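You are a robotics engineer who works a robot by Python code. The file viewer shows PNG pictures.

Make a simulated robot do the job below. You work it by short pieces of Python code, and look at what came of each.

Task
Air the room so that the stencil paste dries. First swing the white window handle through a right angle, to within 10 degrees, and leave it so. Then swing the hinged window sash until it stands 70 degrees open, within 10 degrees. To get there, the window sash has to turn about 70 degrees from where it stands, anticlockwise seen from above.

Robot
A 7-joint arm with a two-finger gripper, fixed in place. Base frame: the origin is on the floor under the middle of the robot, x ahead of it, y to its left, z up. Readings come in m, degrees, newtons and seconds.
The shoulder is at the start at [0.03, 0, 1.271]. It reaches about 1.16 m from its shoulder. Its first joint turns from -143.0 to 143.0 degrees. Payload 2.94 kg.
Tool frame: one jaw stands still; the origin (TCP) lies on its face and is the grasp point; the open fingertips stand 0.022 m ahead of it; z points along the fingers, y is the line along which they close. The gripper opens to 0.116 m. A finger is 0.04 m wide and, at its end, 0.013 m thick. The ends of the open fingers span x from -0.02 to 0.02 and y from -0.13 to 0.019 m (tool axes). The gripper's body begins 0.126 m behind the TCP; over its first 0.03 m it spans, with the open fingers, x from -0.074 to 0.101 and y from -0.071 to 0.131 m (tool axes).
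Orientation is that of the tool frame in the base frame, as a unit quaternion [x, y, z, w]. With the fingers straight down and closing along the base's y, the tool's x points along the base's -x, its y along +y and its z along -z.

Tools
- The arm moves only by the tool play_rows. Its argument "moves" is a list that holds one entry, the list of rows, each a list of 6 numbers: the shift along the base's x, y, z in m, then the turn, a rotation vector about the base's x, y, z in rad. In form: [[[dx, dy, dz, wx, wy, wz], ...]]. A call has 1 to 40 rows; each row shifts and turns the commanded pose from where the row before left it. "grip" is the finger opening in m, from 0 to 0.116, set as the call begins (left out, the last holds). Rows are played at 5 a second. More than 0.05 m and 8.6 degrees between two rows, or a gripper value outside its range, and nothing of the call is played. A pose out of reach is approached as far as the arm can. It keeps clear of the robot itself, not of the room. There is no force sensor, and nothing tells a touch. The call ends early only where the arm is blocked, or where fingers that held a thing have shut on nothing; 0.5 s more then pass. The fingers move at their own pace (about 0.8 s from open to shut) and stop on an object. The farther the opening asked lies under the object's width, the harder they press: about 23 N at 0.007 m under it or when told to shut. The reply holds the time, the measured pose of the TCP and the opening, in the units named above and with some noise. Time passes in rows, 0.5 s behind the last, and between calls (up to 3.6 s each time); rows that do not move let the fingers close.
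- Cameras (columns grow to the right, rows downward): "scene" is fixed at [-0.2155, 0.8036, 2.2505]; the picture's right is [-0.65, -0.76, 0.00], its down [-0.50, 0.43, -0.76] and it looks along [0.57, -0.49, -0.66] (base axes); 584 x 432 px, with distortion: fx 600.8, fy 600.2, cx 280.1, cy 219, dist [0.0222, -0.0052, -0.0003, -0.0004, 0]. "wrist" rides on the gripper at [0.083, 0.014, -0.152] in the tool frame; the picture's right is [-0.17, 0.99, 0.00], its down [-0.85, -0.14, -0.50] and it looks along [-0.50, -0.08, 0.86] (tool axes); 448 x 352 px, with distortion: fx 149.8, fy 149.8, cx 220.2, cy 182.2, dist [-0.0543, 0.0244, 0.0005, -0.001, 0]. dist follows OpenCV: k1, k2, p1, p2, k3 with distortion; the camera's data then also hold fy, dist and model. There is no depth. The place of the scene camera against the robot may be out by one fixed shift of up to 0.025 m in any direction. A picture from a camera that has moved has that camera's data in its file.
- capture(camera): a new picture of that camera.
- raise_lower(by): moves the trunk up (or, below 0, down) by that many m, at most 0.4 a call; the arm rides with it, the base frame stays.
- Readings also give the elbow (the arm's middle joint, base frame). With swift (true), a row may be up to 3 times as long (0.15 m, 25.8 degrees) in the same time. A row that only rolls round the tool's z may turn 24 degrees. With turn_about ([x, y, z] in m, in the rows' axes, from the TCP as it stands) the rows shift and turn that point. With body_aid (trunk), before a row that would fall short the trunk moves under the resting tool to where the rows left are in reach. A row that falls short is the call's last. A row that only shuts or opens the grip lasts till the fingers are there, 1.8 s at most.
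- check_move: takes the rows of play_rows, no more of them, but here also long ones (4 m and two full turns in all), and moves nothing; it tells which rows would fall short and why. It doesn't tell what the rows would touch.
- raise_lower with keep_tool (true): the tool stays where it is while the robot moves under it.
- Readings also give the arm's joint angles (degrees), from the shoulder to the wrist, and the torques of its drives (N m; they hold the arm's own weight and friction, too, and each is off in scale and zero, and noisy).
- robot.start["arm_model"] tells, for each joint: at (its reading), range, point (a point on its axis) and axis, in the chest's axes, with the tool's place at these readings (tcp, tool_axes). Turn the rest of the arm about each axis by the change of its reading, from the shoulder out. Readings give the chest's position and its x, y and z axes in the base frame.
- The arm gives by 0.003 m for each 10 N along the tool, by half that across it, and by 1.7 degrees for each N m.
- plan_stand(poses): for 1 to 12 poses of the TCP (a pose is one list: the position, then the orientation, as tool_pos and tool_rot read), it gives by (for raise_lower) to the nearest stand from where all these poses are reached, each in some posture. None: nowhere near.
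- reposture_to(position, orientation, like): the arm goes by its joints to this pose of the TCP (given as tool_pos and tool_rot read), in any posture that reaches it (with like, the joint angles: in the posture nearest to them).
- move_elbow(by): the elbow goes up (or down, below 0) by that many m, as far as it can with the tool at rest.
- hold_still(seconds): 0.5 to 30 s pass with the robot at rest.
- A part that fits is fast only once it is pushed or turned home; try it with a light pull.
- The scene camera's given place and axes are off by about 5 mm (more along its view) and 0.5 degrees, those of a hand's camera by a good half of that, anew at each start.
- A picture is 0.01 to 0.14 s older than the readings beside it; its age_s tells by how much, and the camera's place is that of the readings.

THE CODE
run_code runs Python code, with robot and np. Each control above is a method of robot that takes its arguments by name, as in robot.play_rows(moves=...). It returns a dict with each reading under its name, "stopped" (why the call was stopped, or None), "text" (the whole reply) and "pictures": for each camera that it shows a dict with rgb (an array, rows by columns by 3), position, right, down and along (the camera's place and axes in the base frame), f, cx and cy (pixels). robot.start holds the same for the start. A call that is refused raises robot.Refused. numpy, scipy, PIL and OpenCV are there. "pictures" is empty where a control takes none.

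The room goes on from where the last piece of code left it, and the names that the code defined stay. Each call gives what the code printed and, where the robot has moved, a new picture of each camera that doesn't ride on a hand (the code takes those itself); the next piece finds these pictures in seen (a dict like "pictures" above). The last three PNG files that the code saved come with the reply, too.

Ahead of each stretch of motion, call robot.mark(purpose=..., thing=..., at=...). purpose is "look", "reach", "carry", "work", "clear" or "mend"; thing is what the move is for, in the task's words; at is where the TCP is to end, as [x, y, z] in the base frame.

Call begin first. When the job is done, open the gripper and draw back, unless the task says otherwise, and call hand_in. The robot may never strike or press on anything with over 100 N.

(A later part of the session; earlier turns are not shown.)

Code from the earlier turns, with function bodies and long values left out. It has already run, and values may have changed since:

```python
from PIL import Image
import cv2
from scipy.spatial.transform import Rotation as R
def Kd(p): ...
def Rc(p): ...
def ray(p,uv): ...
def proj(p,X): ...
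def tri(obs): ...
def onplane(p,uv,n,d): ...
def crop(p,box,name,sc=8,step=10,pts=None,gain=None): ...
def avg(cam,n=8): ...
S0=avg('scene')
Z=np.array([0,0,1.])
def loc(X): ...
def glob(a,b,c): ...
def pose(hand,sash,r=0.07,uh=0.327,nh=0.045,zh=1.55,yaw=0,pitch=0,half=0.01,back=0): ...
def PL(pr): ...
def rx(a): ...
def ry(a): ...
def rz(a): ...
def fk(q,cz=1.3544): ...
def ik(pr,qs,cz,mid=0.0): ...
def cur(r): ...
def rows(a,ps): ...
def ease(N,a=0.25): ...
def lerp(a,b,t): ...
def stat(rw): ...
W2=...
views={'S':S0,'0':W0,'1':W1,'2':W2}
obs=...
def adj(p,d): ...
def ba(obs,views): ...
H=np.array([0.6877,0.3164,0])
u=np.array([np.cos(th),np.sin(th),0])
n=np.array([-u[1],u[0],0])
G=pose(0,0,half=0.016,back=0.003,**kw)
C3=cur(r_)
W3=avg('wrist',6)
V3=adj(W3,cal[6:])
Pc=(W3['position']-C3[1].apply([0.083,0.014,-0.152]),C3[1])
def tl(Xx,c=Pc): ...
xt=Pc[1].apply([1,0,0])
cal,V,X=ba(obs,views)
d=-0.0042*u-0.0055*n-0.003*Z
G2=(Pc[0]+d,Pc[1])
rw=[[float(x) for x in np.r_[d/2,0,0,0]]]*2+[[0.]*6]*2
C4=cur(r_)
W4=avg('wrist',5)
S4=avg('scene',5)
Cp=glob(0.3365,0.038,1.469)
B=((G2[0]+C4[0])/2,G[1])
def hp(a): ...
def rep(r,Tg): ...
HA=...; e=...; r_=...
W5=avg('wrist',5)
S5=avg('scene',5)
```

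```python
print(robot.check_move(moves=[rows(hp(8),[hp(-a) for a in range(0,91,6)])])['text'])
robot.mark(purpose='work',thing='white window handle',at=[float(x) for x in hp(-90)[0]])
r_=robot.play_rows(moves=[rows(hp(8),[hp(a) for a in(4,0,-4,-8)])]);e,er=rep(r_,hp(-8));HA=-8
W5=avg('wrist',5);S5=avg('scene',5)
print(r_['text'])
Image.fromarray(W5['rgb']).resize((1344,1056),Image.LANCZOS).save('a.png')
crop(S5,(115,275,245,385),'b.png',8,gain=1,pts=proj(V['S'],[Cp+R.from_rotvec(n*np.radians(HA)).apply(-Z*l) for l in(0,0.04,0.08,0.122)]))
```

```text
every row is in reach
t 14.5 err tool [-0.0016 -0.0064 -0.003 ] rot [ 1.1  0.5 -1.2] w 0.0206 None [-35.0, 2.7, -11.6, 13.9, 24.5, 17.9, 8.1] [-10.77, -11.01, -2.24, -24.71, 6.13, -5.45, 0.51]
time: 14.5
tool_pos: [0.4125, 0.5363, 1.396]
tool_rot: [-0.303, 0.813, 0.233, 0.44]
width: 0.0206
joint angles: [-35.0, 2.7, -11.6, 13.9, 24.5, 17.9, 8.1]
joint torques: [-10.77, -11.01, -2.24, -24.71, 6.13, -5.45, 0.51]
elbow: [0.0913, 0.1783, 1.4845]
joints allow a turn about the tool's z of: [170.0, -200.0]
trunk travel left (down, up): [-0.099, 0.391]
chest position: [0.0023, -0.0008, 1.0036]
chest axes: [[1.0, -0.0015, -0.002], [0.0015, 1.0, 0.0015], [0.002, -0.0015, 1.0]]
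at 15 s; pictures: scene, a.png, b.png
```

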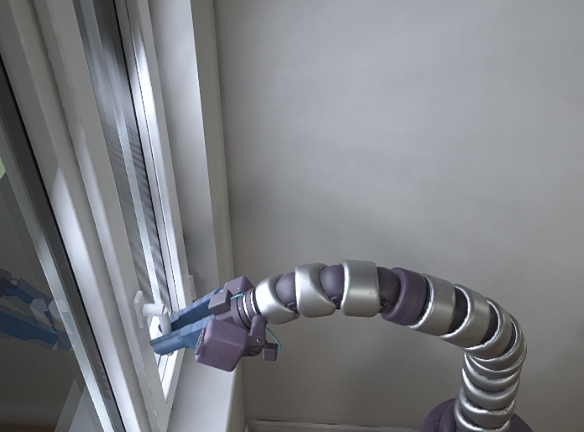

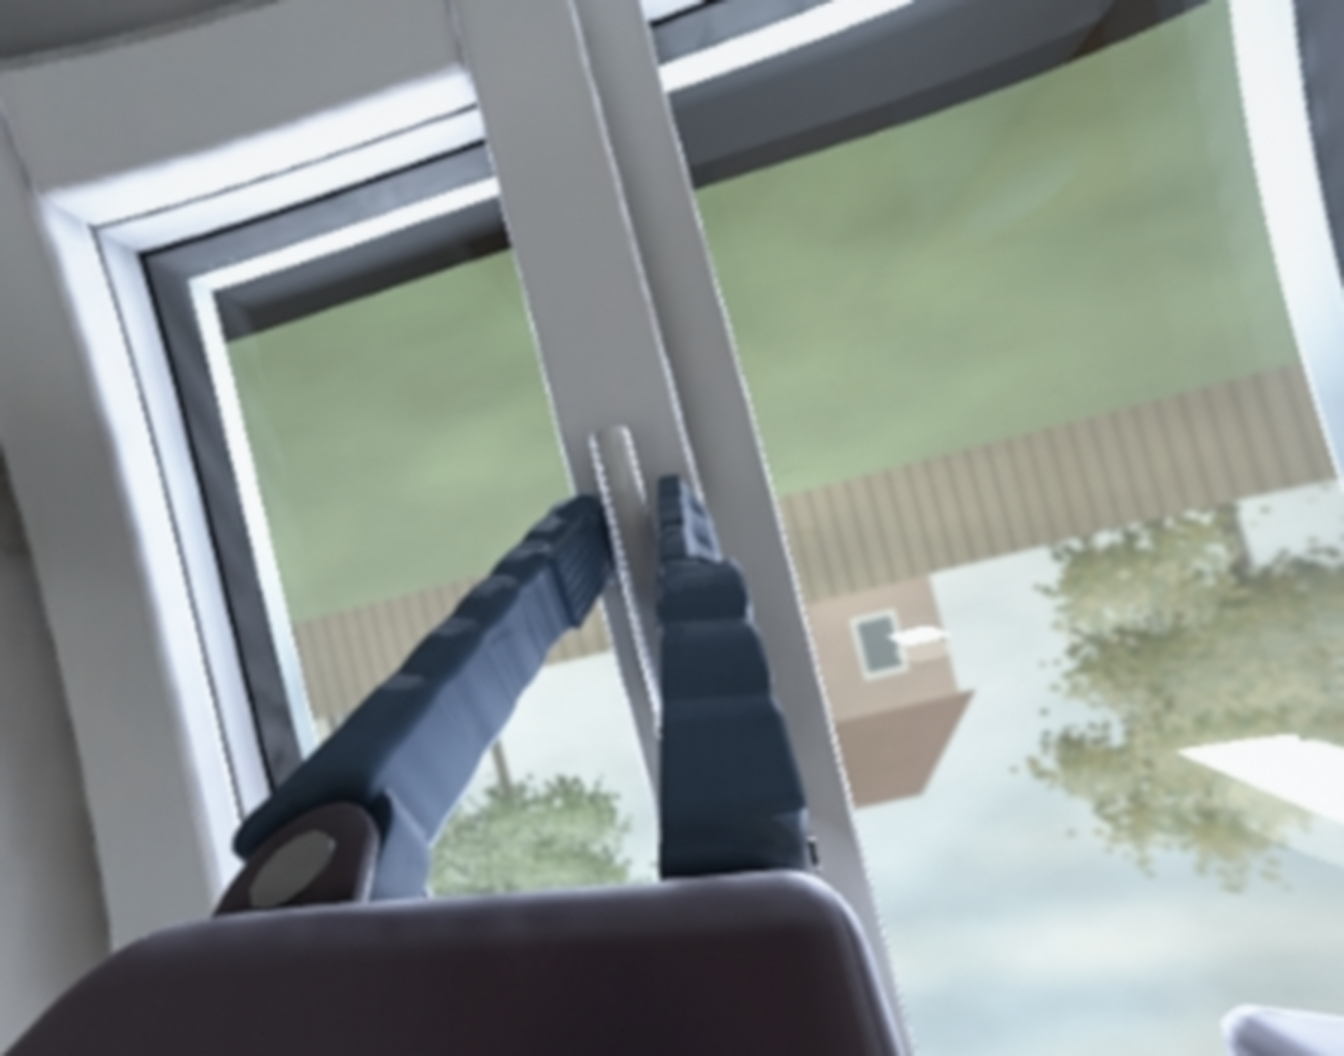

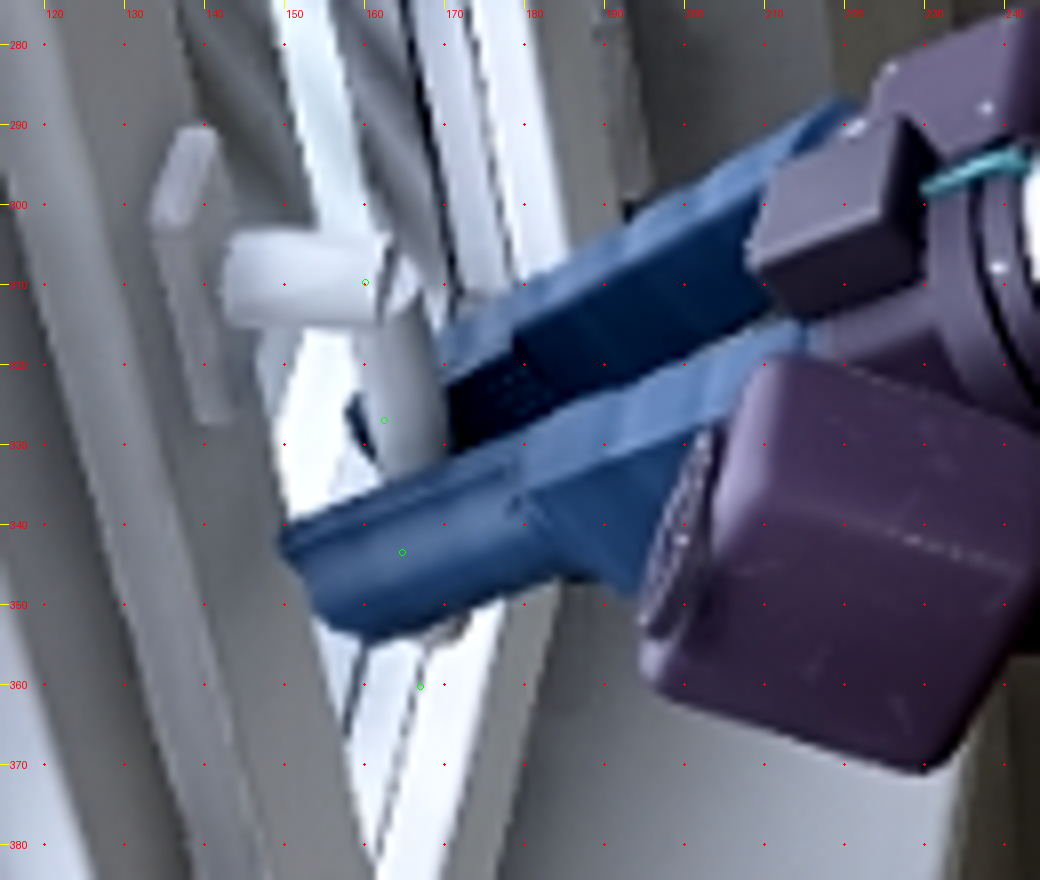

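```python
def jac(q,cz=1.0035):
    p,M,_=fk(q,cz);J=[]
    for i in range(7):
        dq=np.array(q,float);dq[i]+=0.01;p2,M2,_=fk(dq,cz)
        J.append(np.r_[p2-p,R.from_matrix(M2@M.T).as_rotvec()]/np.radians(0.01))
    return np.array(J)
t0=np.array([0.3,-10.86,5.47,-5.68,-0.21,-1.22,0.07])
sg=np.array([.7,1.5,1,1.5,.3,.5,.05])
def wrench(q,t,t0=t0):
    J=jac(q);A_=np.vstack([J/sg[:,None],np.c_[np.zeros((3,3)),np.eye(3)/0.7]]);b=np.r_[(np.array(t)-t0)/sg,0,0,0]
    w=np.linalg.lstsq(A_,b,rcond=None)[0];return w
Lm=np.array([u,n,Z])
for q,t in[([-33.2,2.4,-13.9,13.6,21.4,18.1,2.5],[14.23,-7.03,14.74,15.31,-7.93,-0.26,-0.66]),([-35.0,2.7,-11.6,13.9,24.5,17.9,8.1],[-10.77,-11.01,-2.24,-24.71,6.13,-5.45,0.51]),([-33.8,2.6,-12.9,13.7,23.0,18.0,5.3],[0.56,-7.85,4.94,-4.84,-0.19,-2.77,0.09])]:
    w=wrench(q,t);print(Lm@w[:3],Lm@w[3:],'about handle',n@(np.cross(B[0]-Cp,w[:3])+w[3:]))
S6=avg('scene',12);W6=avg('wrist',12)
box=(130,285,185,365)
ims=[Image.fromarray(p['rgb']).crop(box).resize((440,640),Image.BICUBIC) for p in(S0,S4,S6)]
im=Image.new('RGB',(1320,640));[im.paste(x,(440*i,0)) for i,x in enumerate(ims)];im.save('a.png')
box=(175,125,250,270)
ims=[Image.fromarray(p['rgb']).crop(box).resize((450,870),Image.BICUBIC) for p in(W3,W4,W6)]
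im=Image.new('RGB',(1350,870));[im.paste(x,(450*i,0)) for i,x in enumerate(ims)];im.save('b.png')
def rect(p,nn,ur=(0.29,0.385),zr=(1.31,1.52),res=0.00025):
    p=adj(p,cal[6:]);us=np.arange(ur[1],ur[0],-res);zs=np.arange(zr[1],zr[0],-res)
    U_,Z_=np.meshgrid(us,zs);Xs=H+U_[...,None]*u+nn*n+Z_[...,None]*Z
    uv=proj(p,Xs.reshape(-1,3)).reshape(*U_.shape,2).astype(np.float32)
    return cv2.remap(p['rgb'],uv[...,0],uv[...,1],cv2.INTER_CUBIC)
Image.fromarray(np.hstack([rect(p,0.038) for p in(W2,W3,W4,W6)])).save('c.png')
```

```text
[-22.7339  -2.1431   0.8504] [-0.251   1.0087 -0.2666] about handle 2.7527418845026905
[19.1477 -5.6625  1.474 ] [ 0.0994 -0.7321  0.3794] about handle -2.222217586752245
[ 0.1963 -3.1366 -0.599 ] [-0.2297  0.0043 -0.0483] about handle -0.005022396990340745
at 15 s; pictures: a.png, b.png, c.png
```

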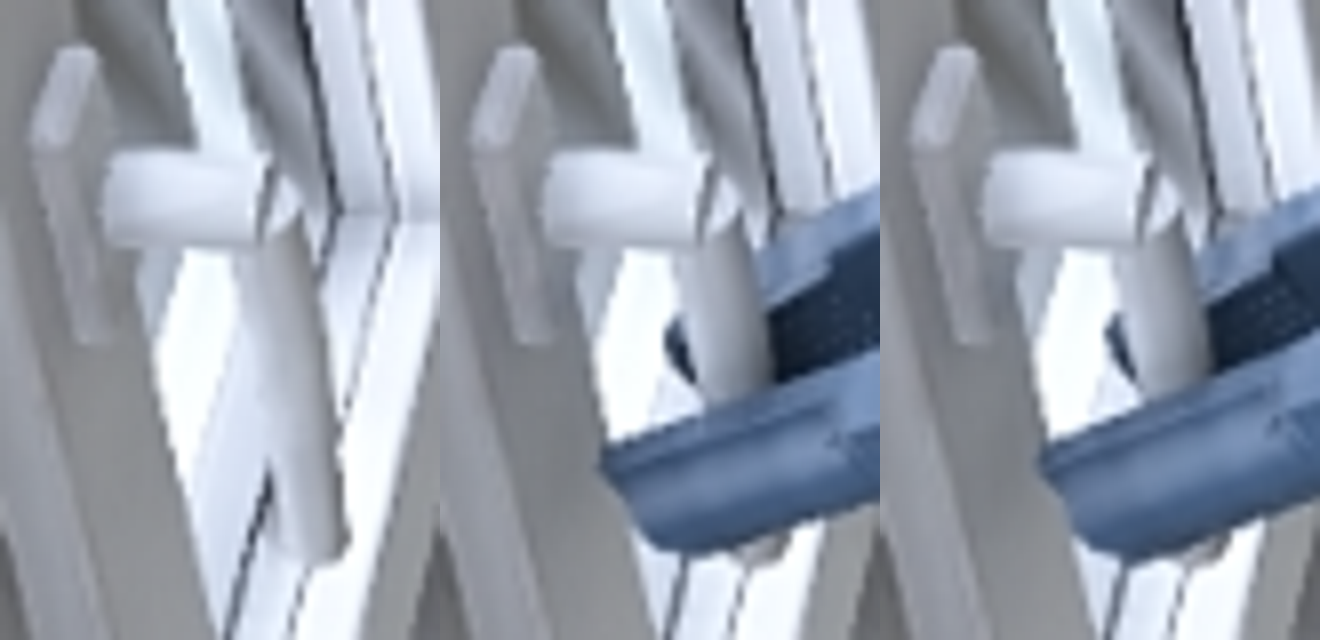

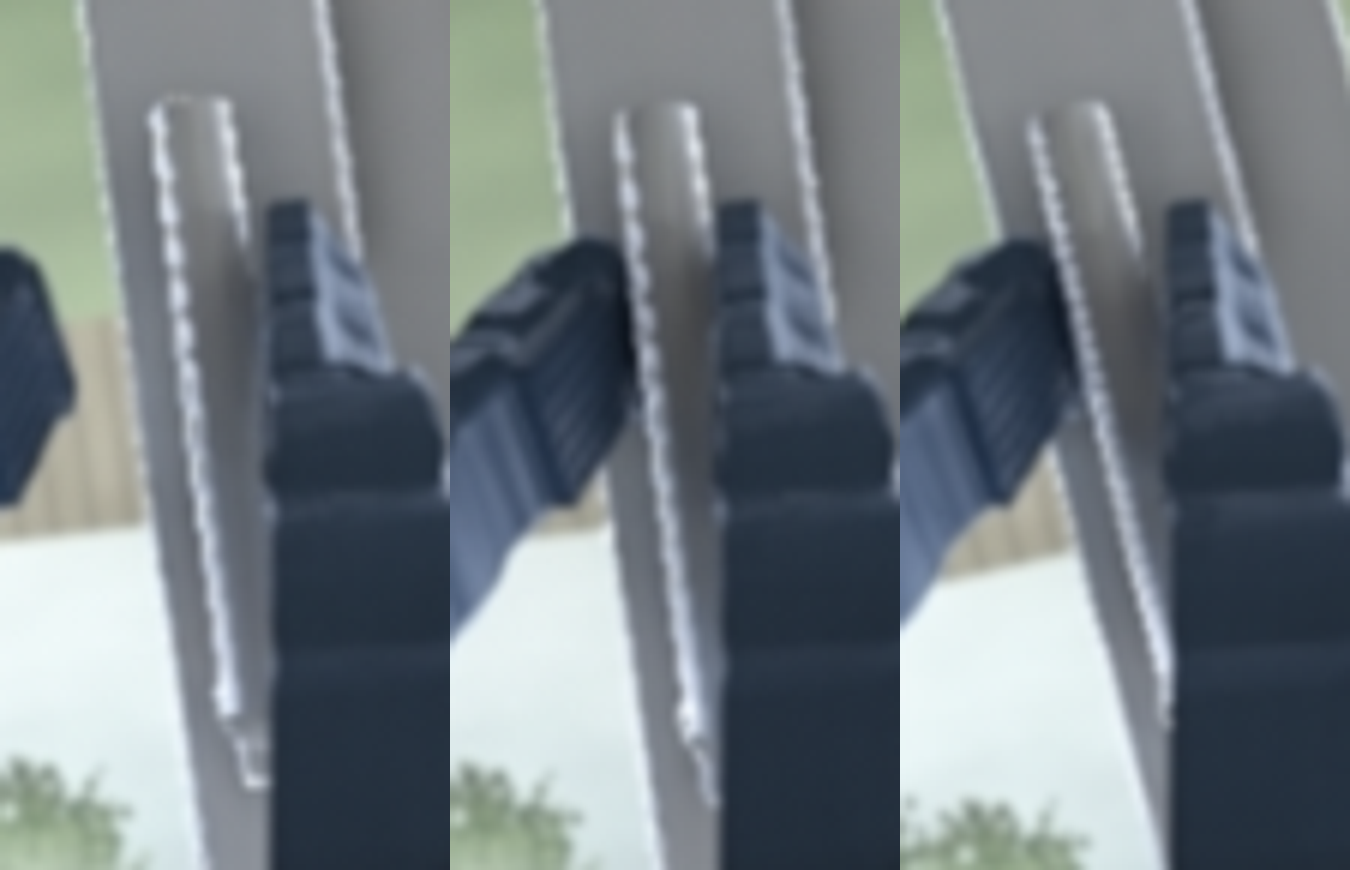

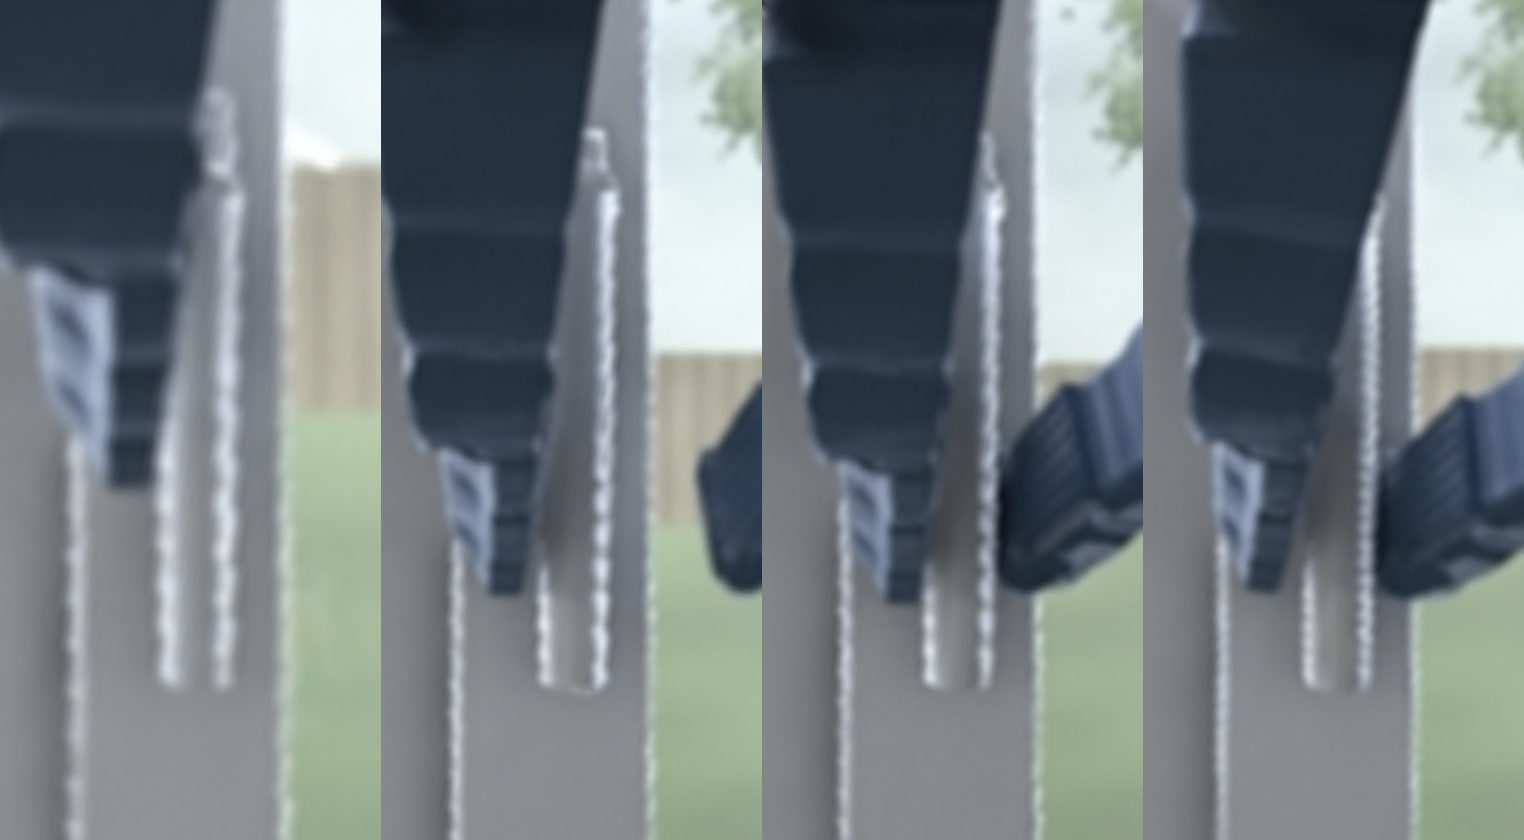

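```python
from scipy.ndimage import gaussian_filter1d as gf
def lever_u(p):
    # bright rims of lever (near tip) and of the stile edges, each on its own plane
    out=[]
    for nn,zr,wins in[(0.038,(1.351,1.369),[(0.340,0.349),(0.325,0.335)]),(-0.007,(1.30,1.34),[(0.361,0.374),(0.297,0.309)])]:
        im=rect(p,nn,zr=zr).astype(float)[...,2].mean(0);us=np.arange(0.385,0.29,-0.00025)[:len(im)]
        g=gf(im,2)-gf(im,10)
        for a,b in wins:
            m=(us>a)&(us<b);out.append(us[m][np.argmax(g[m])])
    return np.array(out),(out[0]+out[1]-out[2]-out[3])/2
for p in(W3,W4,W5,W6):print(lever_u(p))
a=S6['rgb'].astype(float).mean(2);b=S4['rgb'].astype(float).mean(2);c0=S0['rgb'].astype(float).mean(2)
for im in(c0,b,a): print(im[351:358,167:174].round(0),'\n')
```

```text
(array([0.344 , 0.33  , 0.3675, 0.3068]), np.float64(-0.00012499999999998623))
(array([0.3433, 0.329 , 0.366 , 0.3055]), np.float64(0.0003749999999999587))
(array([0.3435, 0.3295, 0.3668, 0.306 ]), np.float64(0.00012499999999998623))
(array([0.3435, 0.3295, 0.3668, 0.306 ]), np.float64(0.00012499999999998623))
[[202. 185. 180. 174. 155. 124. 147.]
 [206. 188. 181. 175. 155. 121. 135.]
 [210. 192. 182. 173. 154. 122. 197.]
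 [213. 197. 184. 172. 151. 153. 250.]
 [229. 194. 192. 199. 202. 231. 254.]
 [235. 180. 237. 247. 251. 253. 253.]
 [213. 211. 252. 252. 252. 252. 252.]] 

[[ 82.  80.  73.  75.  92.  98. 123.]
 [ 69.  75. 108. 141. 141. 114. 130.]
 [127. 166. 164. 152. 135. 114. 196.]
 [152. 173. 158. 146. 130. 146. 249.]
 [200. 163. 166. 180. 191. 229. 254.]
 [238. 174. 229. 244. 251. 253. 253.]
 [216. 213. 253. 252. 252. 252. 252.]] 

[[ 85.  82.  75.  77.  83.  89. 106.]
 [ 72.  66.  75.  94. 125. 109. 124.]
 [ 80. 101. 152. 154. 135. 104. 194.]
 [141. 173. 162. 147. 128. 150. 250.]
 [197. 166. 167. 184. 192. 241. 254.]
 [237. 174. 230. 247. 252. 254. 253.]
 [215. 213. 252. 253. 252. 252. 252.]]
at 15 s; pictures: none, as the robot has not moved
```

```python
def hp2(a,d):
    p,r=hp(a);return p+d*R.from_rotvec(n*np.radians(a)).apply(-u),r
def ang(r):
    c=cur(r);v=c[0]-Cp;v0=B[0]-Cp
    f=lambda v:np.degrees(np.arctan2(-v@u,-v[2]))
    w=wrench(r['joint angles'],r['joint torques'])
    print('angle by place',round(f(v)-f(v0),1),'radius',round(np.hypot(v@u,v[2]),4),'n',round(v@n,4),'F',(Lm@w[:3]).round(1),'M',round(n@(np.cross(v,w[:3])+w[3:]),2))
    return f(v)-f(v0)
robot.mark(purpose='work',thing='white window handle',at=[float(x) for x in hp(90)[0]])
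ps=[hp2(-4,0),hp2(0,0.001),hp2(3,0.004),hp2(4,0.008),hp2(5,0.011),hp2(5,0.013)]
r_=robot.play_rows(moves=[rows(hp(-8),ps)]);CM=ps[-1];rep(r_,CM);ang(r_)
W7=avg('wrist',5);S7=avg('scene',5)
Image.fromarray(np.hstack([rect(p,0.038) for p in(W4,W7)])).save('c.png');print(lever_u(W7))
```

```text
t 16.0 err tool [ 0.0001  0.0143 -0.0003] rot [-1.1 -0.2  0.3] w 0.0159 None [-34.0, 2.4, -12.6, 14.2, 21.6, 17.6, 1.5] [19.98, -17.32, 22.08, 8.35, -10.27, -6.42, -0.22]
angle by place 4.0 radius 0.0778 n 0.0002 F [-31.3  -2.6   7.7] M 3.11
(array([0.347 , 0.3348, 0.3663, 0.3055]), np.float64(0.004999999999999449))
at 16 s; pictures: scene, c.png
```

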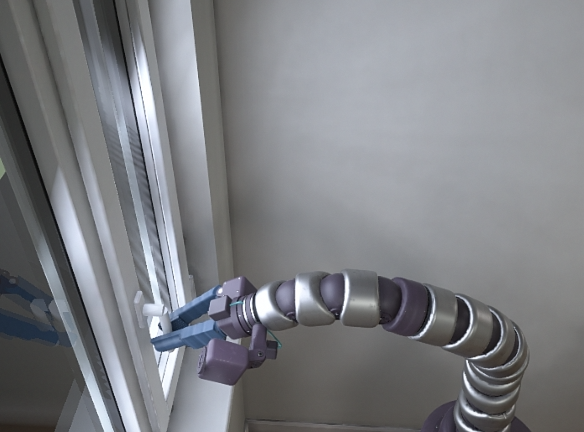

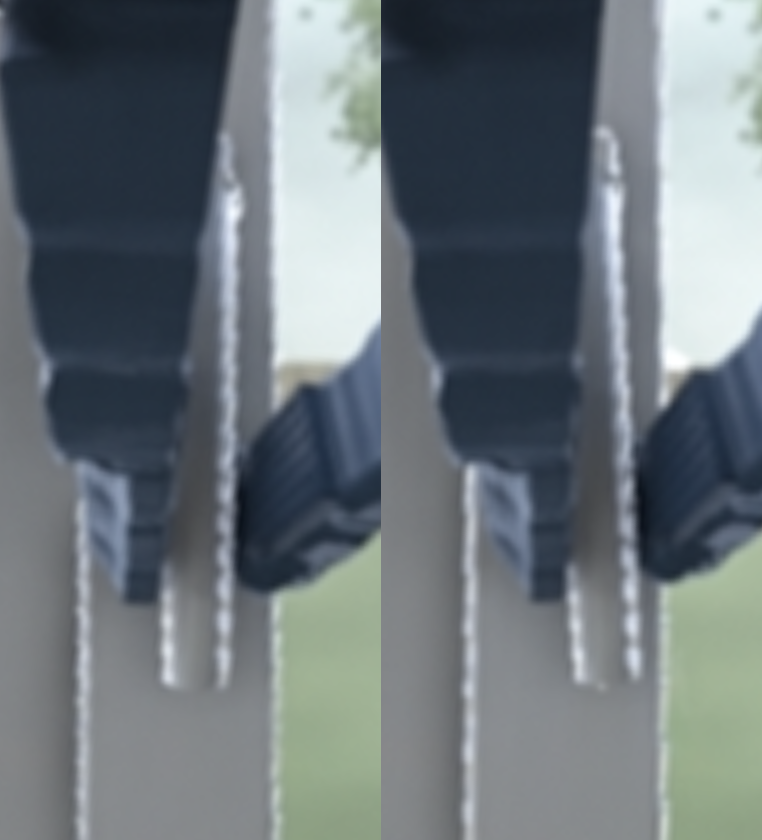

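```python
def hp3(a,k=1.0):
    p,r=hp(a);a_=np.radians(a);return p+k*(-0.013*np.cos(a_)*u+0.008*np.sin(a_)*Z),r
ps=[hp3(5+45*t,1-0.2*t) for t in ease(10,0.2)]
r_=robot.play_rows(moves=[rows(CM,ps)]);CM=ps[-1];rep(r_,CM);ang(r_)
W7=avg('wrist',5);S7=avg('scene',5)
Image.fromarray(rect(W7,0.038,ur=(0.19,0.39),zr=(1.32,1.53))).save('c.png')
```

```text
t 18.3 err tool [-0.0036  0.013  -0.0012] rot [-1.3 -0.1  1.3] w 0.0159 None [-27.8, 1.2, -20.7, 13.9, 8.3, 16.9, -15.6] [13.52, -29.68, 20.76, 0.26, -9.44, -4.64, -0.57]
angle by place 46.2 radius 0.0767 n -0.0009 F [-22.5  -4.4  17. ] M 3.18
at 18 s; pictures: scene, c.png
```

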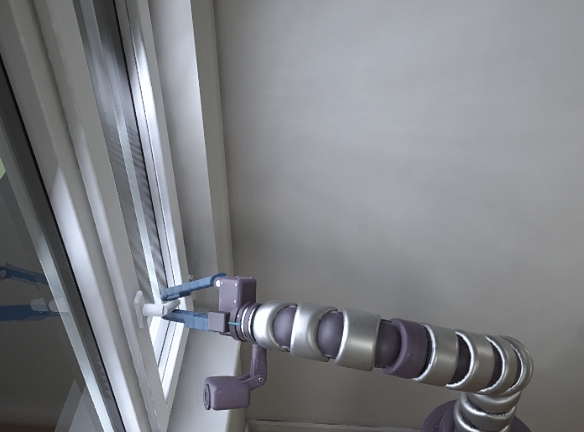

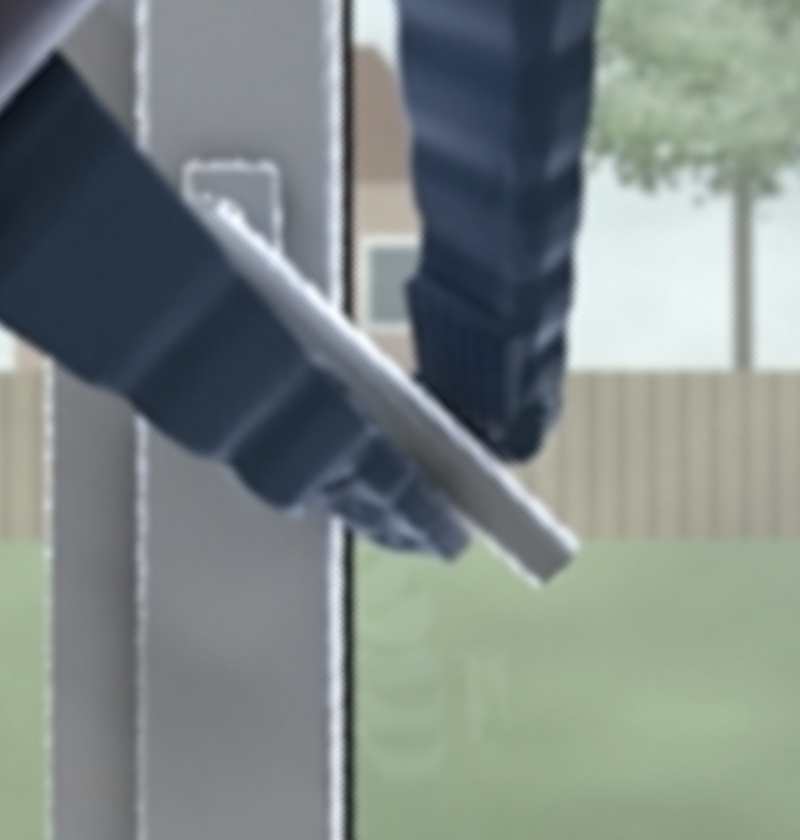

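```python
ps=[hp3(50+42*t,0.8+0.15*t) for t in ease(10,0.25)]
r_=robot.play_rows(moves=[rows(CM,ps)]);CM=ps[-1];rep(r_,CM);ang(r_)
W8=avg('wrist',5);S8=avg('scene',5)
Image.fromarray(rect(W8,0.038,ur=(0.17,0.39),zr=(1.38,1.56))).save('c.png')
Image.fromarray(W8['rgb']).resize((896,704),Image.LANCZOS).save('a.png')
print(r_['text'])
```

```text
t 20.6 err tool [-0.0024  0.0096 -0.0015] rot [-1.1  0.   1.2] w 0.0159 None [-23.3, -1.1, -28.5, 16.0, -3.5, 11.6, -30.7] [5.42, -48.68, 21.97, -22.37, -7.53, -10.73, -0.52]
angle by place 90.2 radius 0.075 n 0.0 F [-10.1  -9.5  30.4] M 3.03
time: 20.6
tool_pos: [0.4758, 0.4752, 1.4599]
tool_rot: [0.563, -0.429, 0.433, -0.558]
width: 0.0159
joint angles: [-23.3, -1.1, -28.5, 16.0, -3.5, 11.6, -30.7]
joint torques: [5.42, -48.68, 21.97, -22.37, -7.53, -10.73, -0.52]
elbow: [0.0174, 0.2477, 1.4031]
joints allow a turn about the tool's z of: [240.0, -170.0]
trunk travel left (down, up): [-0.099, 0.391]
chest position: [0.0015, 0.0029, 1.0033]
chest axes: [[1.0, -0.0001, -0.0005], [0.0001, 1.0, -0.0033], [0.0005, 0.0033, 1.0]]
at 21 s; pictures: scene, c.png, a.png
```

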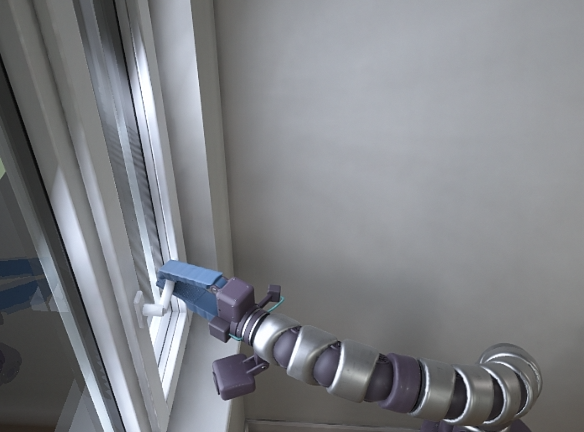

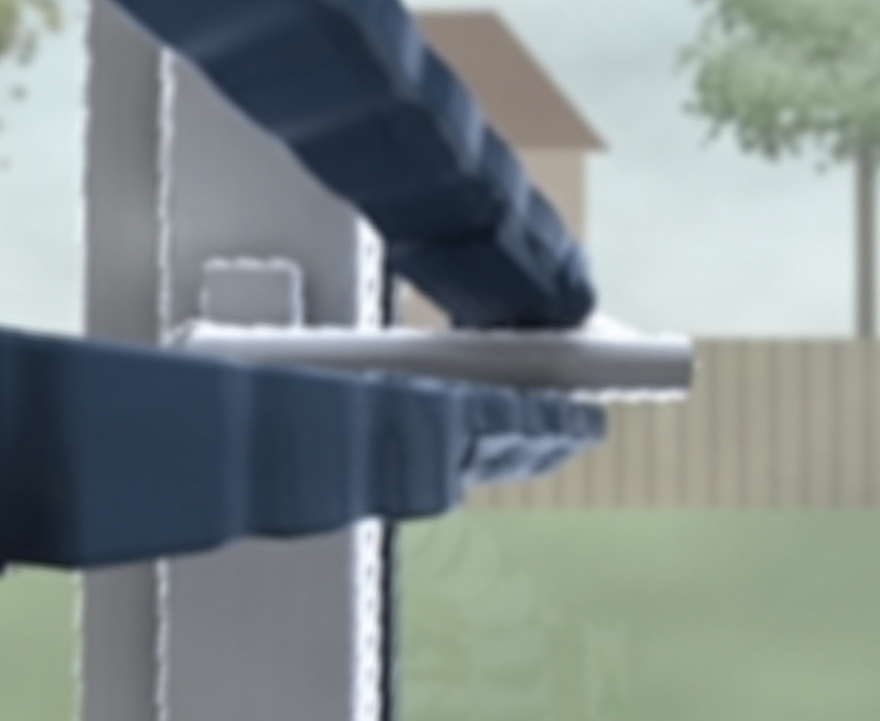

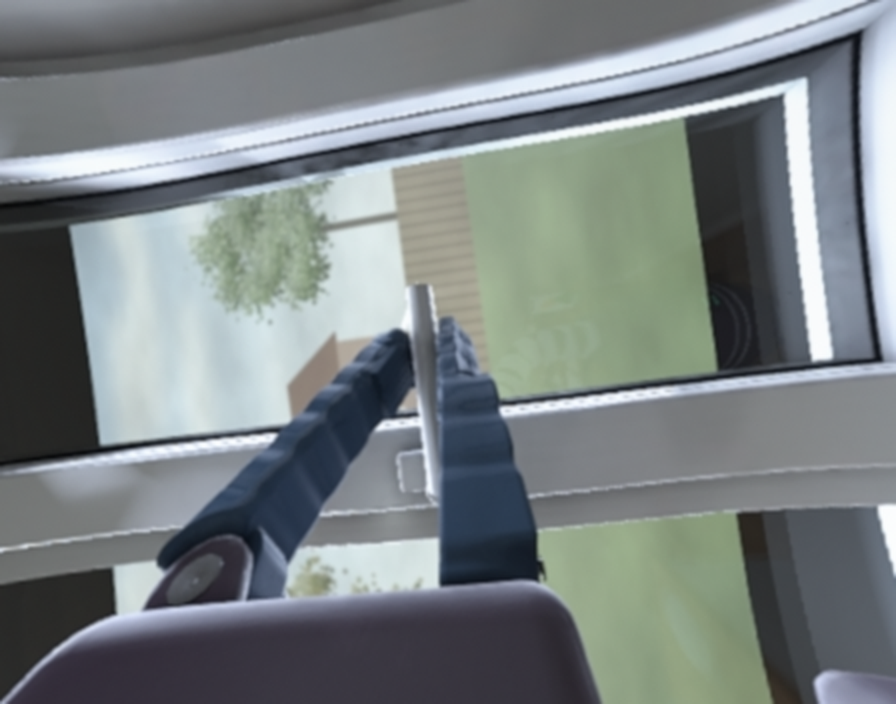

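```python
C8=cur(r_)
pm=(C8[0]+W8['position']-C8[1].apply([0.083,0.014,-0.152]))/2
print(loc(pm),loc(hp(89.3)[0]))
D=((pm+hp(89.3)[0])/2+0.001*n,hp(89.3)[1])
def sp(a):
    Rs=R.from_rotvec(Z*np.radians(a));return H+Rs.apply(D[0]-H),Rs*D[1]
print(robot.check_move(moves=[rows(CM,[sp(a) for a in range(0,76,3)])])['text'])
robot.mark(purpose='work',thing='hinged window sash',at=[float(x) for x in sp(70)[0]])
ps=[sp(0),sp(1),sp(2.5),sp(4)]
r_=robot.play_rows(moves=[rows(CM,ps)]);CM=ps[-1];rep(r_,CM)
def sang(r):
    a=loc(cur(r)[0]);b=loc(pm);w=wrench(r['joint angles'],r['joint torques'])
    d=np.degrees(np.arctan2(a[1],a[0])-np.arctan2(b[1],b[0]))
    print('sash by TCP',round(d,1),'radius',np.hypot(*a[:2]).round(4),np.hypot(*b[:2]).round(4),'z',a[2],'F',(Lm@w[:3]).round(1));return d
sang(r_)
W9=avg('wrist',5);S9=avg('scene',5)
box=(165,125,260,270)
ims=[Image.fromarray(p['rgb']).crop(box).resize((570,870),Image.BICUBIC) for p in(W8,W9)]
im=Image.new('RGB',(1140,870));[im.paste(x,(570*i,0)) for i,x in enumerate(ims)];im.save('b.png')
box=(100,240,230,400)
ims=[Image.fromarray(p['rgb']).crop(box).resize((650,800),Image.BICUBIC) for p in(S8,S9)]
im=Image.new('RGB',(1300,800));[im.paste(x,(650*i,0)) for i,x in enumerate(ims)];im.save('a.png')
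```

```text
[0.2615 0.0386 1.4593] [0.2595 0.0379 1.4584]
every row is in reach
t 21.9 err tool [-0.0017  0.0001 -0.0002] rot [ 0.5 -0.4 -0.7] w 0.0163 None [-29.4, -2.0, -26.8, 19.3, -3.0, 8.2, -34.0] [-0.27, 5.87, 4.85, 5.33, 0.33, 2.78, 0.2]
sash by TCP 4.0 radius 0.2649 0.2643 z 1.4588 F [-0.7 -2.2 -6.8]
at 22 s; pictures: scene, b.png, a.png
```

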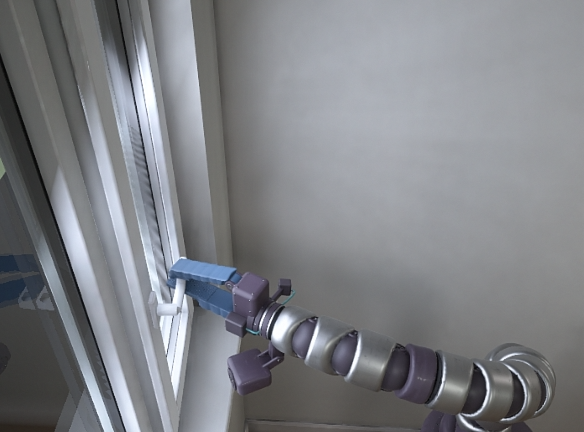

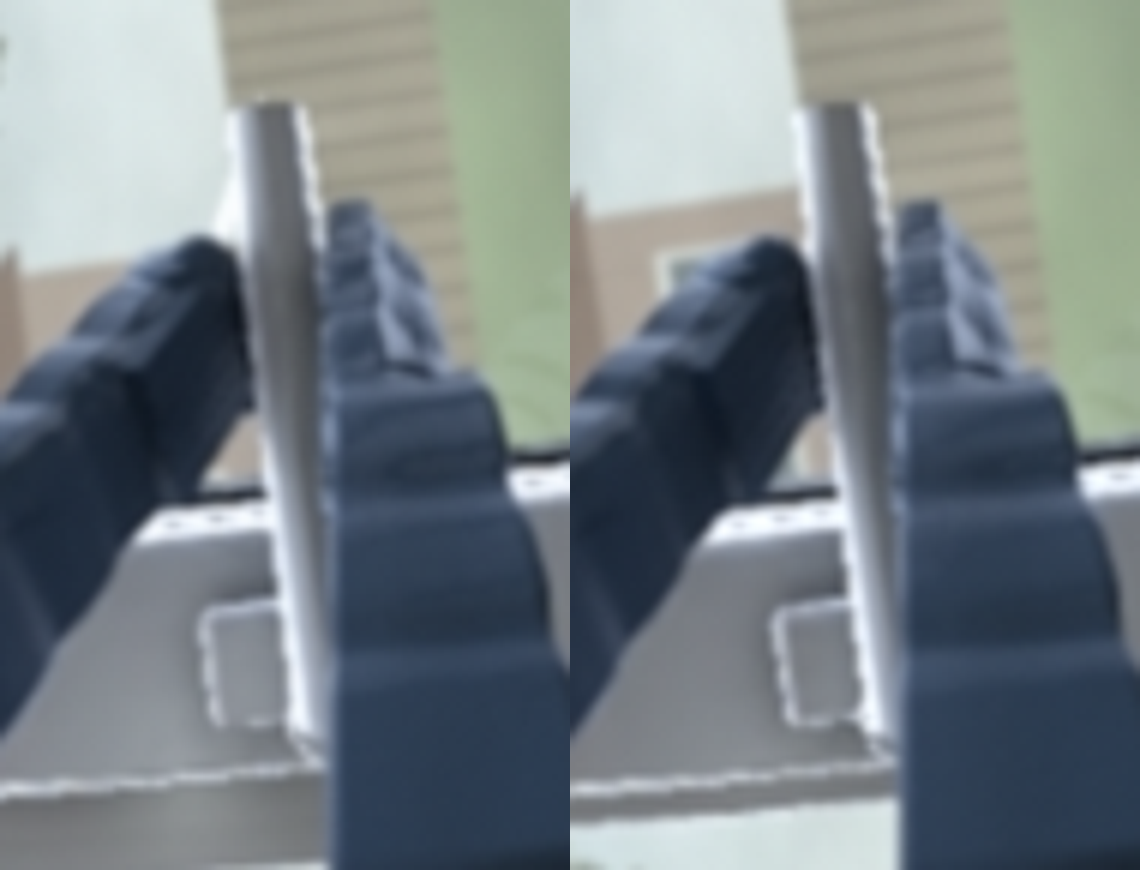

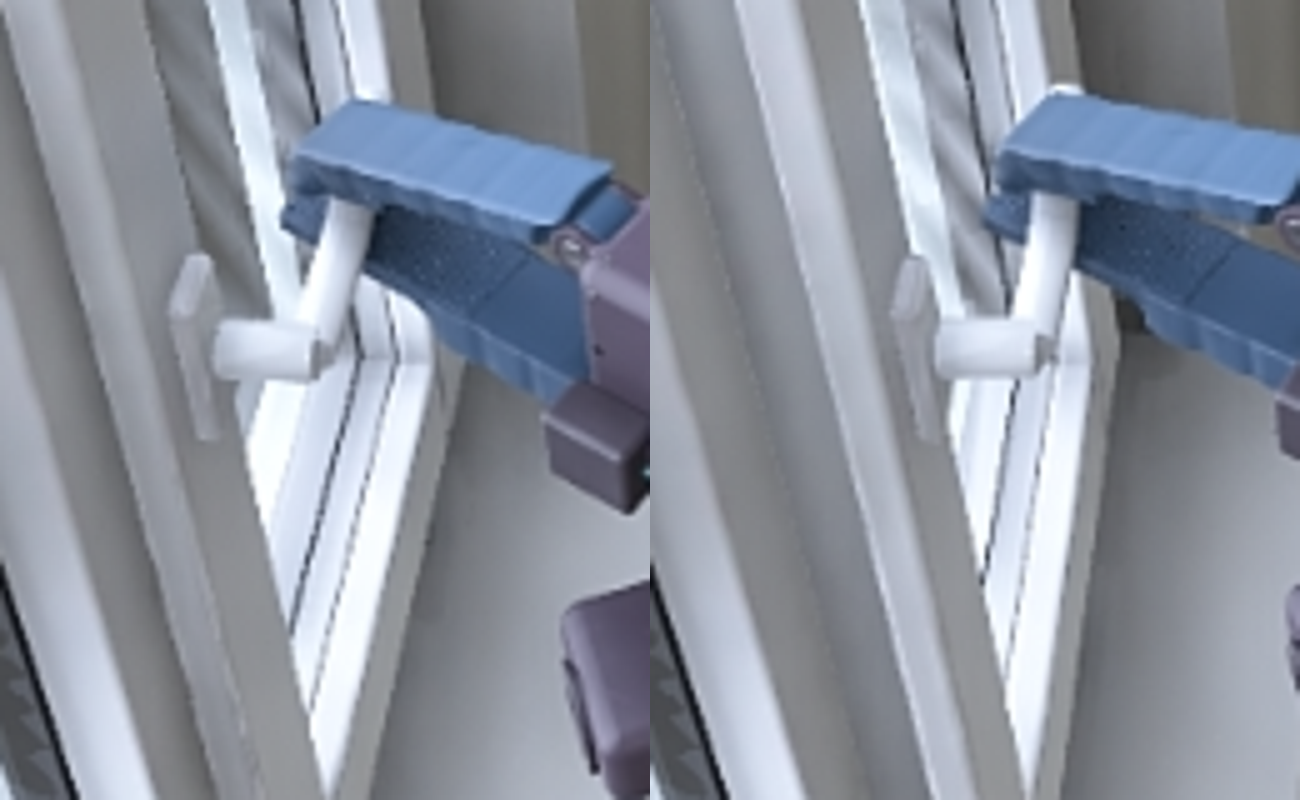

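```python
def clear(q,a):
    pts=fk(q,1.0035)[2][:-1];l=np.array([loc(p) for p in pts]);a=np.radians(a)
    su=l[:,0]*np.cos(a)+l[:,1]*np.sin(a);sn=-l[:,0]*np.sin(a)+l[:,1]*np.cos(a)
    d=np.hypot(np.maximum(0,np.maximum(su-0.367,-su)),np.maximum(0,np.maximum(sn+0.005,-0.07-sn)))
    return round(d.min(),3),round(l[:,0].min()+0.245,3)
for w_ in([1,1,1,1,1,1,1.],[1,3,2,4,1,3,1.]):
    wq=np.array(w_);q=np.array(r_['joint angles'])
    for a in range(6,73,3):
        q,e=ik(sp(a),q,1.0035,0.003)
        if a%12==0 or a>66:print(a,q.round(0),round(e,3),clear(q,a))
```

```text
12 [-39.  -4. -21.  24.  -7.   3. -42.] 0.0 (np.float64(0.22), np.float64(0.485))
24 [-42.  -7.  -7.  29. -21.  -2. -56.] 0.0 (np.float64(0.22), np.float64(0.485))
36 [-37.  -9.  17.  29. -43.   1. -77.] 0.0 (np.float64(0.22), np.float64(0.375))
48 [ -41.  -11.   36.   25.  -45.   10. -109.] 0.001 (np.float64(0.22), np.float64(0.265))
60 [ -41.   -8.   36.   19.  -11.   19. -144.] 0.0 (np.float64(0.22), np.float64(0.193))
69 [ -52.   -7.   35.   12.   -6.   27. -151.] 0.0 (np.float64(0.22), np.float64(0.119))
72 [ -56.   -5.   35.    8.   -3.   30. -154.] 0.0 (np.float64(0.22), np.float64(0.096))
12 [-39.  -4. -21.  24.  -5.   3. -43.] 0.0 (np.float64(0.22), np.float64(0.485))
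24 [-42.  -7.  -7.  29. -20.  -2. -57.] 0.0 (np.float64(0.22), np.float64(0.485))
36 [-37.  -9.  17.  29. -42.   1. -77.] 0.001 (np.float64(0.22), np.float64(0.375))
48 [ -41.  -11.   36.   25.  -45.   10. -109.] 0.0 (np.float64(0.22), np.float64(0.265))
60 [ -41.   -8.   36.   19.  -11.   19. -144.] 0.0 (np.float64(0.22), np.float64(0.193))
69 [ -51.   -7.   35.   12.   -5.   27. -152.] 0.001 (np.float64(0.22), np.float64(0.119))
72 [ -56.   -5.   35.    8.   -3.   30. -154.] 0.001 (np.float64(0.22), np.float64(0.096))
at 22 s; pictures: none, as the robot has not moved
```

```python
ps=[sp(4+66*t) for t in ease(26,0.2)]
rw=rows(CM,ps);print(stat(rw));ck=robot.check_move(moves=[rw])['text'];print(ck)
if 'every row' in ck:
    r_=robot.play_rows(moves=[rw]);CM=ps[-1];rep(r_,CM);a_=sang(r_);print(r_['text'],clear(np.array(r_['joint angles']),a_))
    W10=avg('wrist',5);S10=avg('scene',5)
    Image.fromarray(np.hstack([W9['rgb'],W10['rgb']])).resize((1792,704),Image.LANCZOS).save('b.png')
    def sg_(a,pts): return [H+R.from_rotvec(Z*np.radians(a)).apply(glob(*p)-H) for p in pts]
    edge=[(0.3666,-0.005,z) for z in(1.072,1.3,1.5,1.7)]+[(0.3365,0.038,1.469),(0.215,0.038,1.469)]
    crop(S10,(100,0,584,432),'a.png',3,step=50,pts=proj(V['S'],sg_(70,edge)))
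```

```text
(26, np.float64(0.013640422545301411), np.float64(2.9669848578840963))
every row is in reach
t 27.4 err tool [-0.0004 -0.0011 -0.0019] rot [ 0.4 -0.5 -0.5] w 0.0163 None [-48.5, -4.7, 34.4, 10.8, 2.1, 28.7, -155.0] [0.33, 4.23, -9.86, -6.47, 1.6, -6.3, 0.41]
sash by TCP 70.4 radius 0.2649 0.2643 z 1.4599 F [  2.2 -13.4  16.7]
time: 27.4
tool_pos: [0.4674, 0.1693, 1.4599]
tool_rot: [-0.706, 0.029, -0.028, 0.707]
width: 0.0163
joint angles: [-48.5, -4.7, 34.4, 10.8, 2.1, 28.7, -155.0]
joint torques: [0.33, 4.23, -9.86, -6.47, 1.6, -6.3, 0.41]
elbow: [0.2388, -0.1853, 1.3672]
joints allow a turn about the tool's z of: [350.0, -20.0]
trunk travel left (down, up): [-0.099, 0.391]
chest position: [-0.0006, -0.0013, 1.0032]
chest axes: [[1.0, -0.0001, -0.0003], [0.0001, 1.0, 0.0011], [0.0003, -0.0011, 1.0]] (np.float64(0.218), np.float64(0.11))
at 27 s; pictures: scene, b.png, a.png
```

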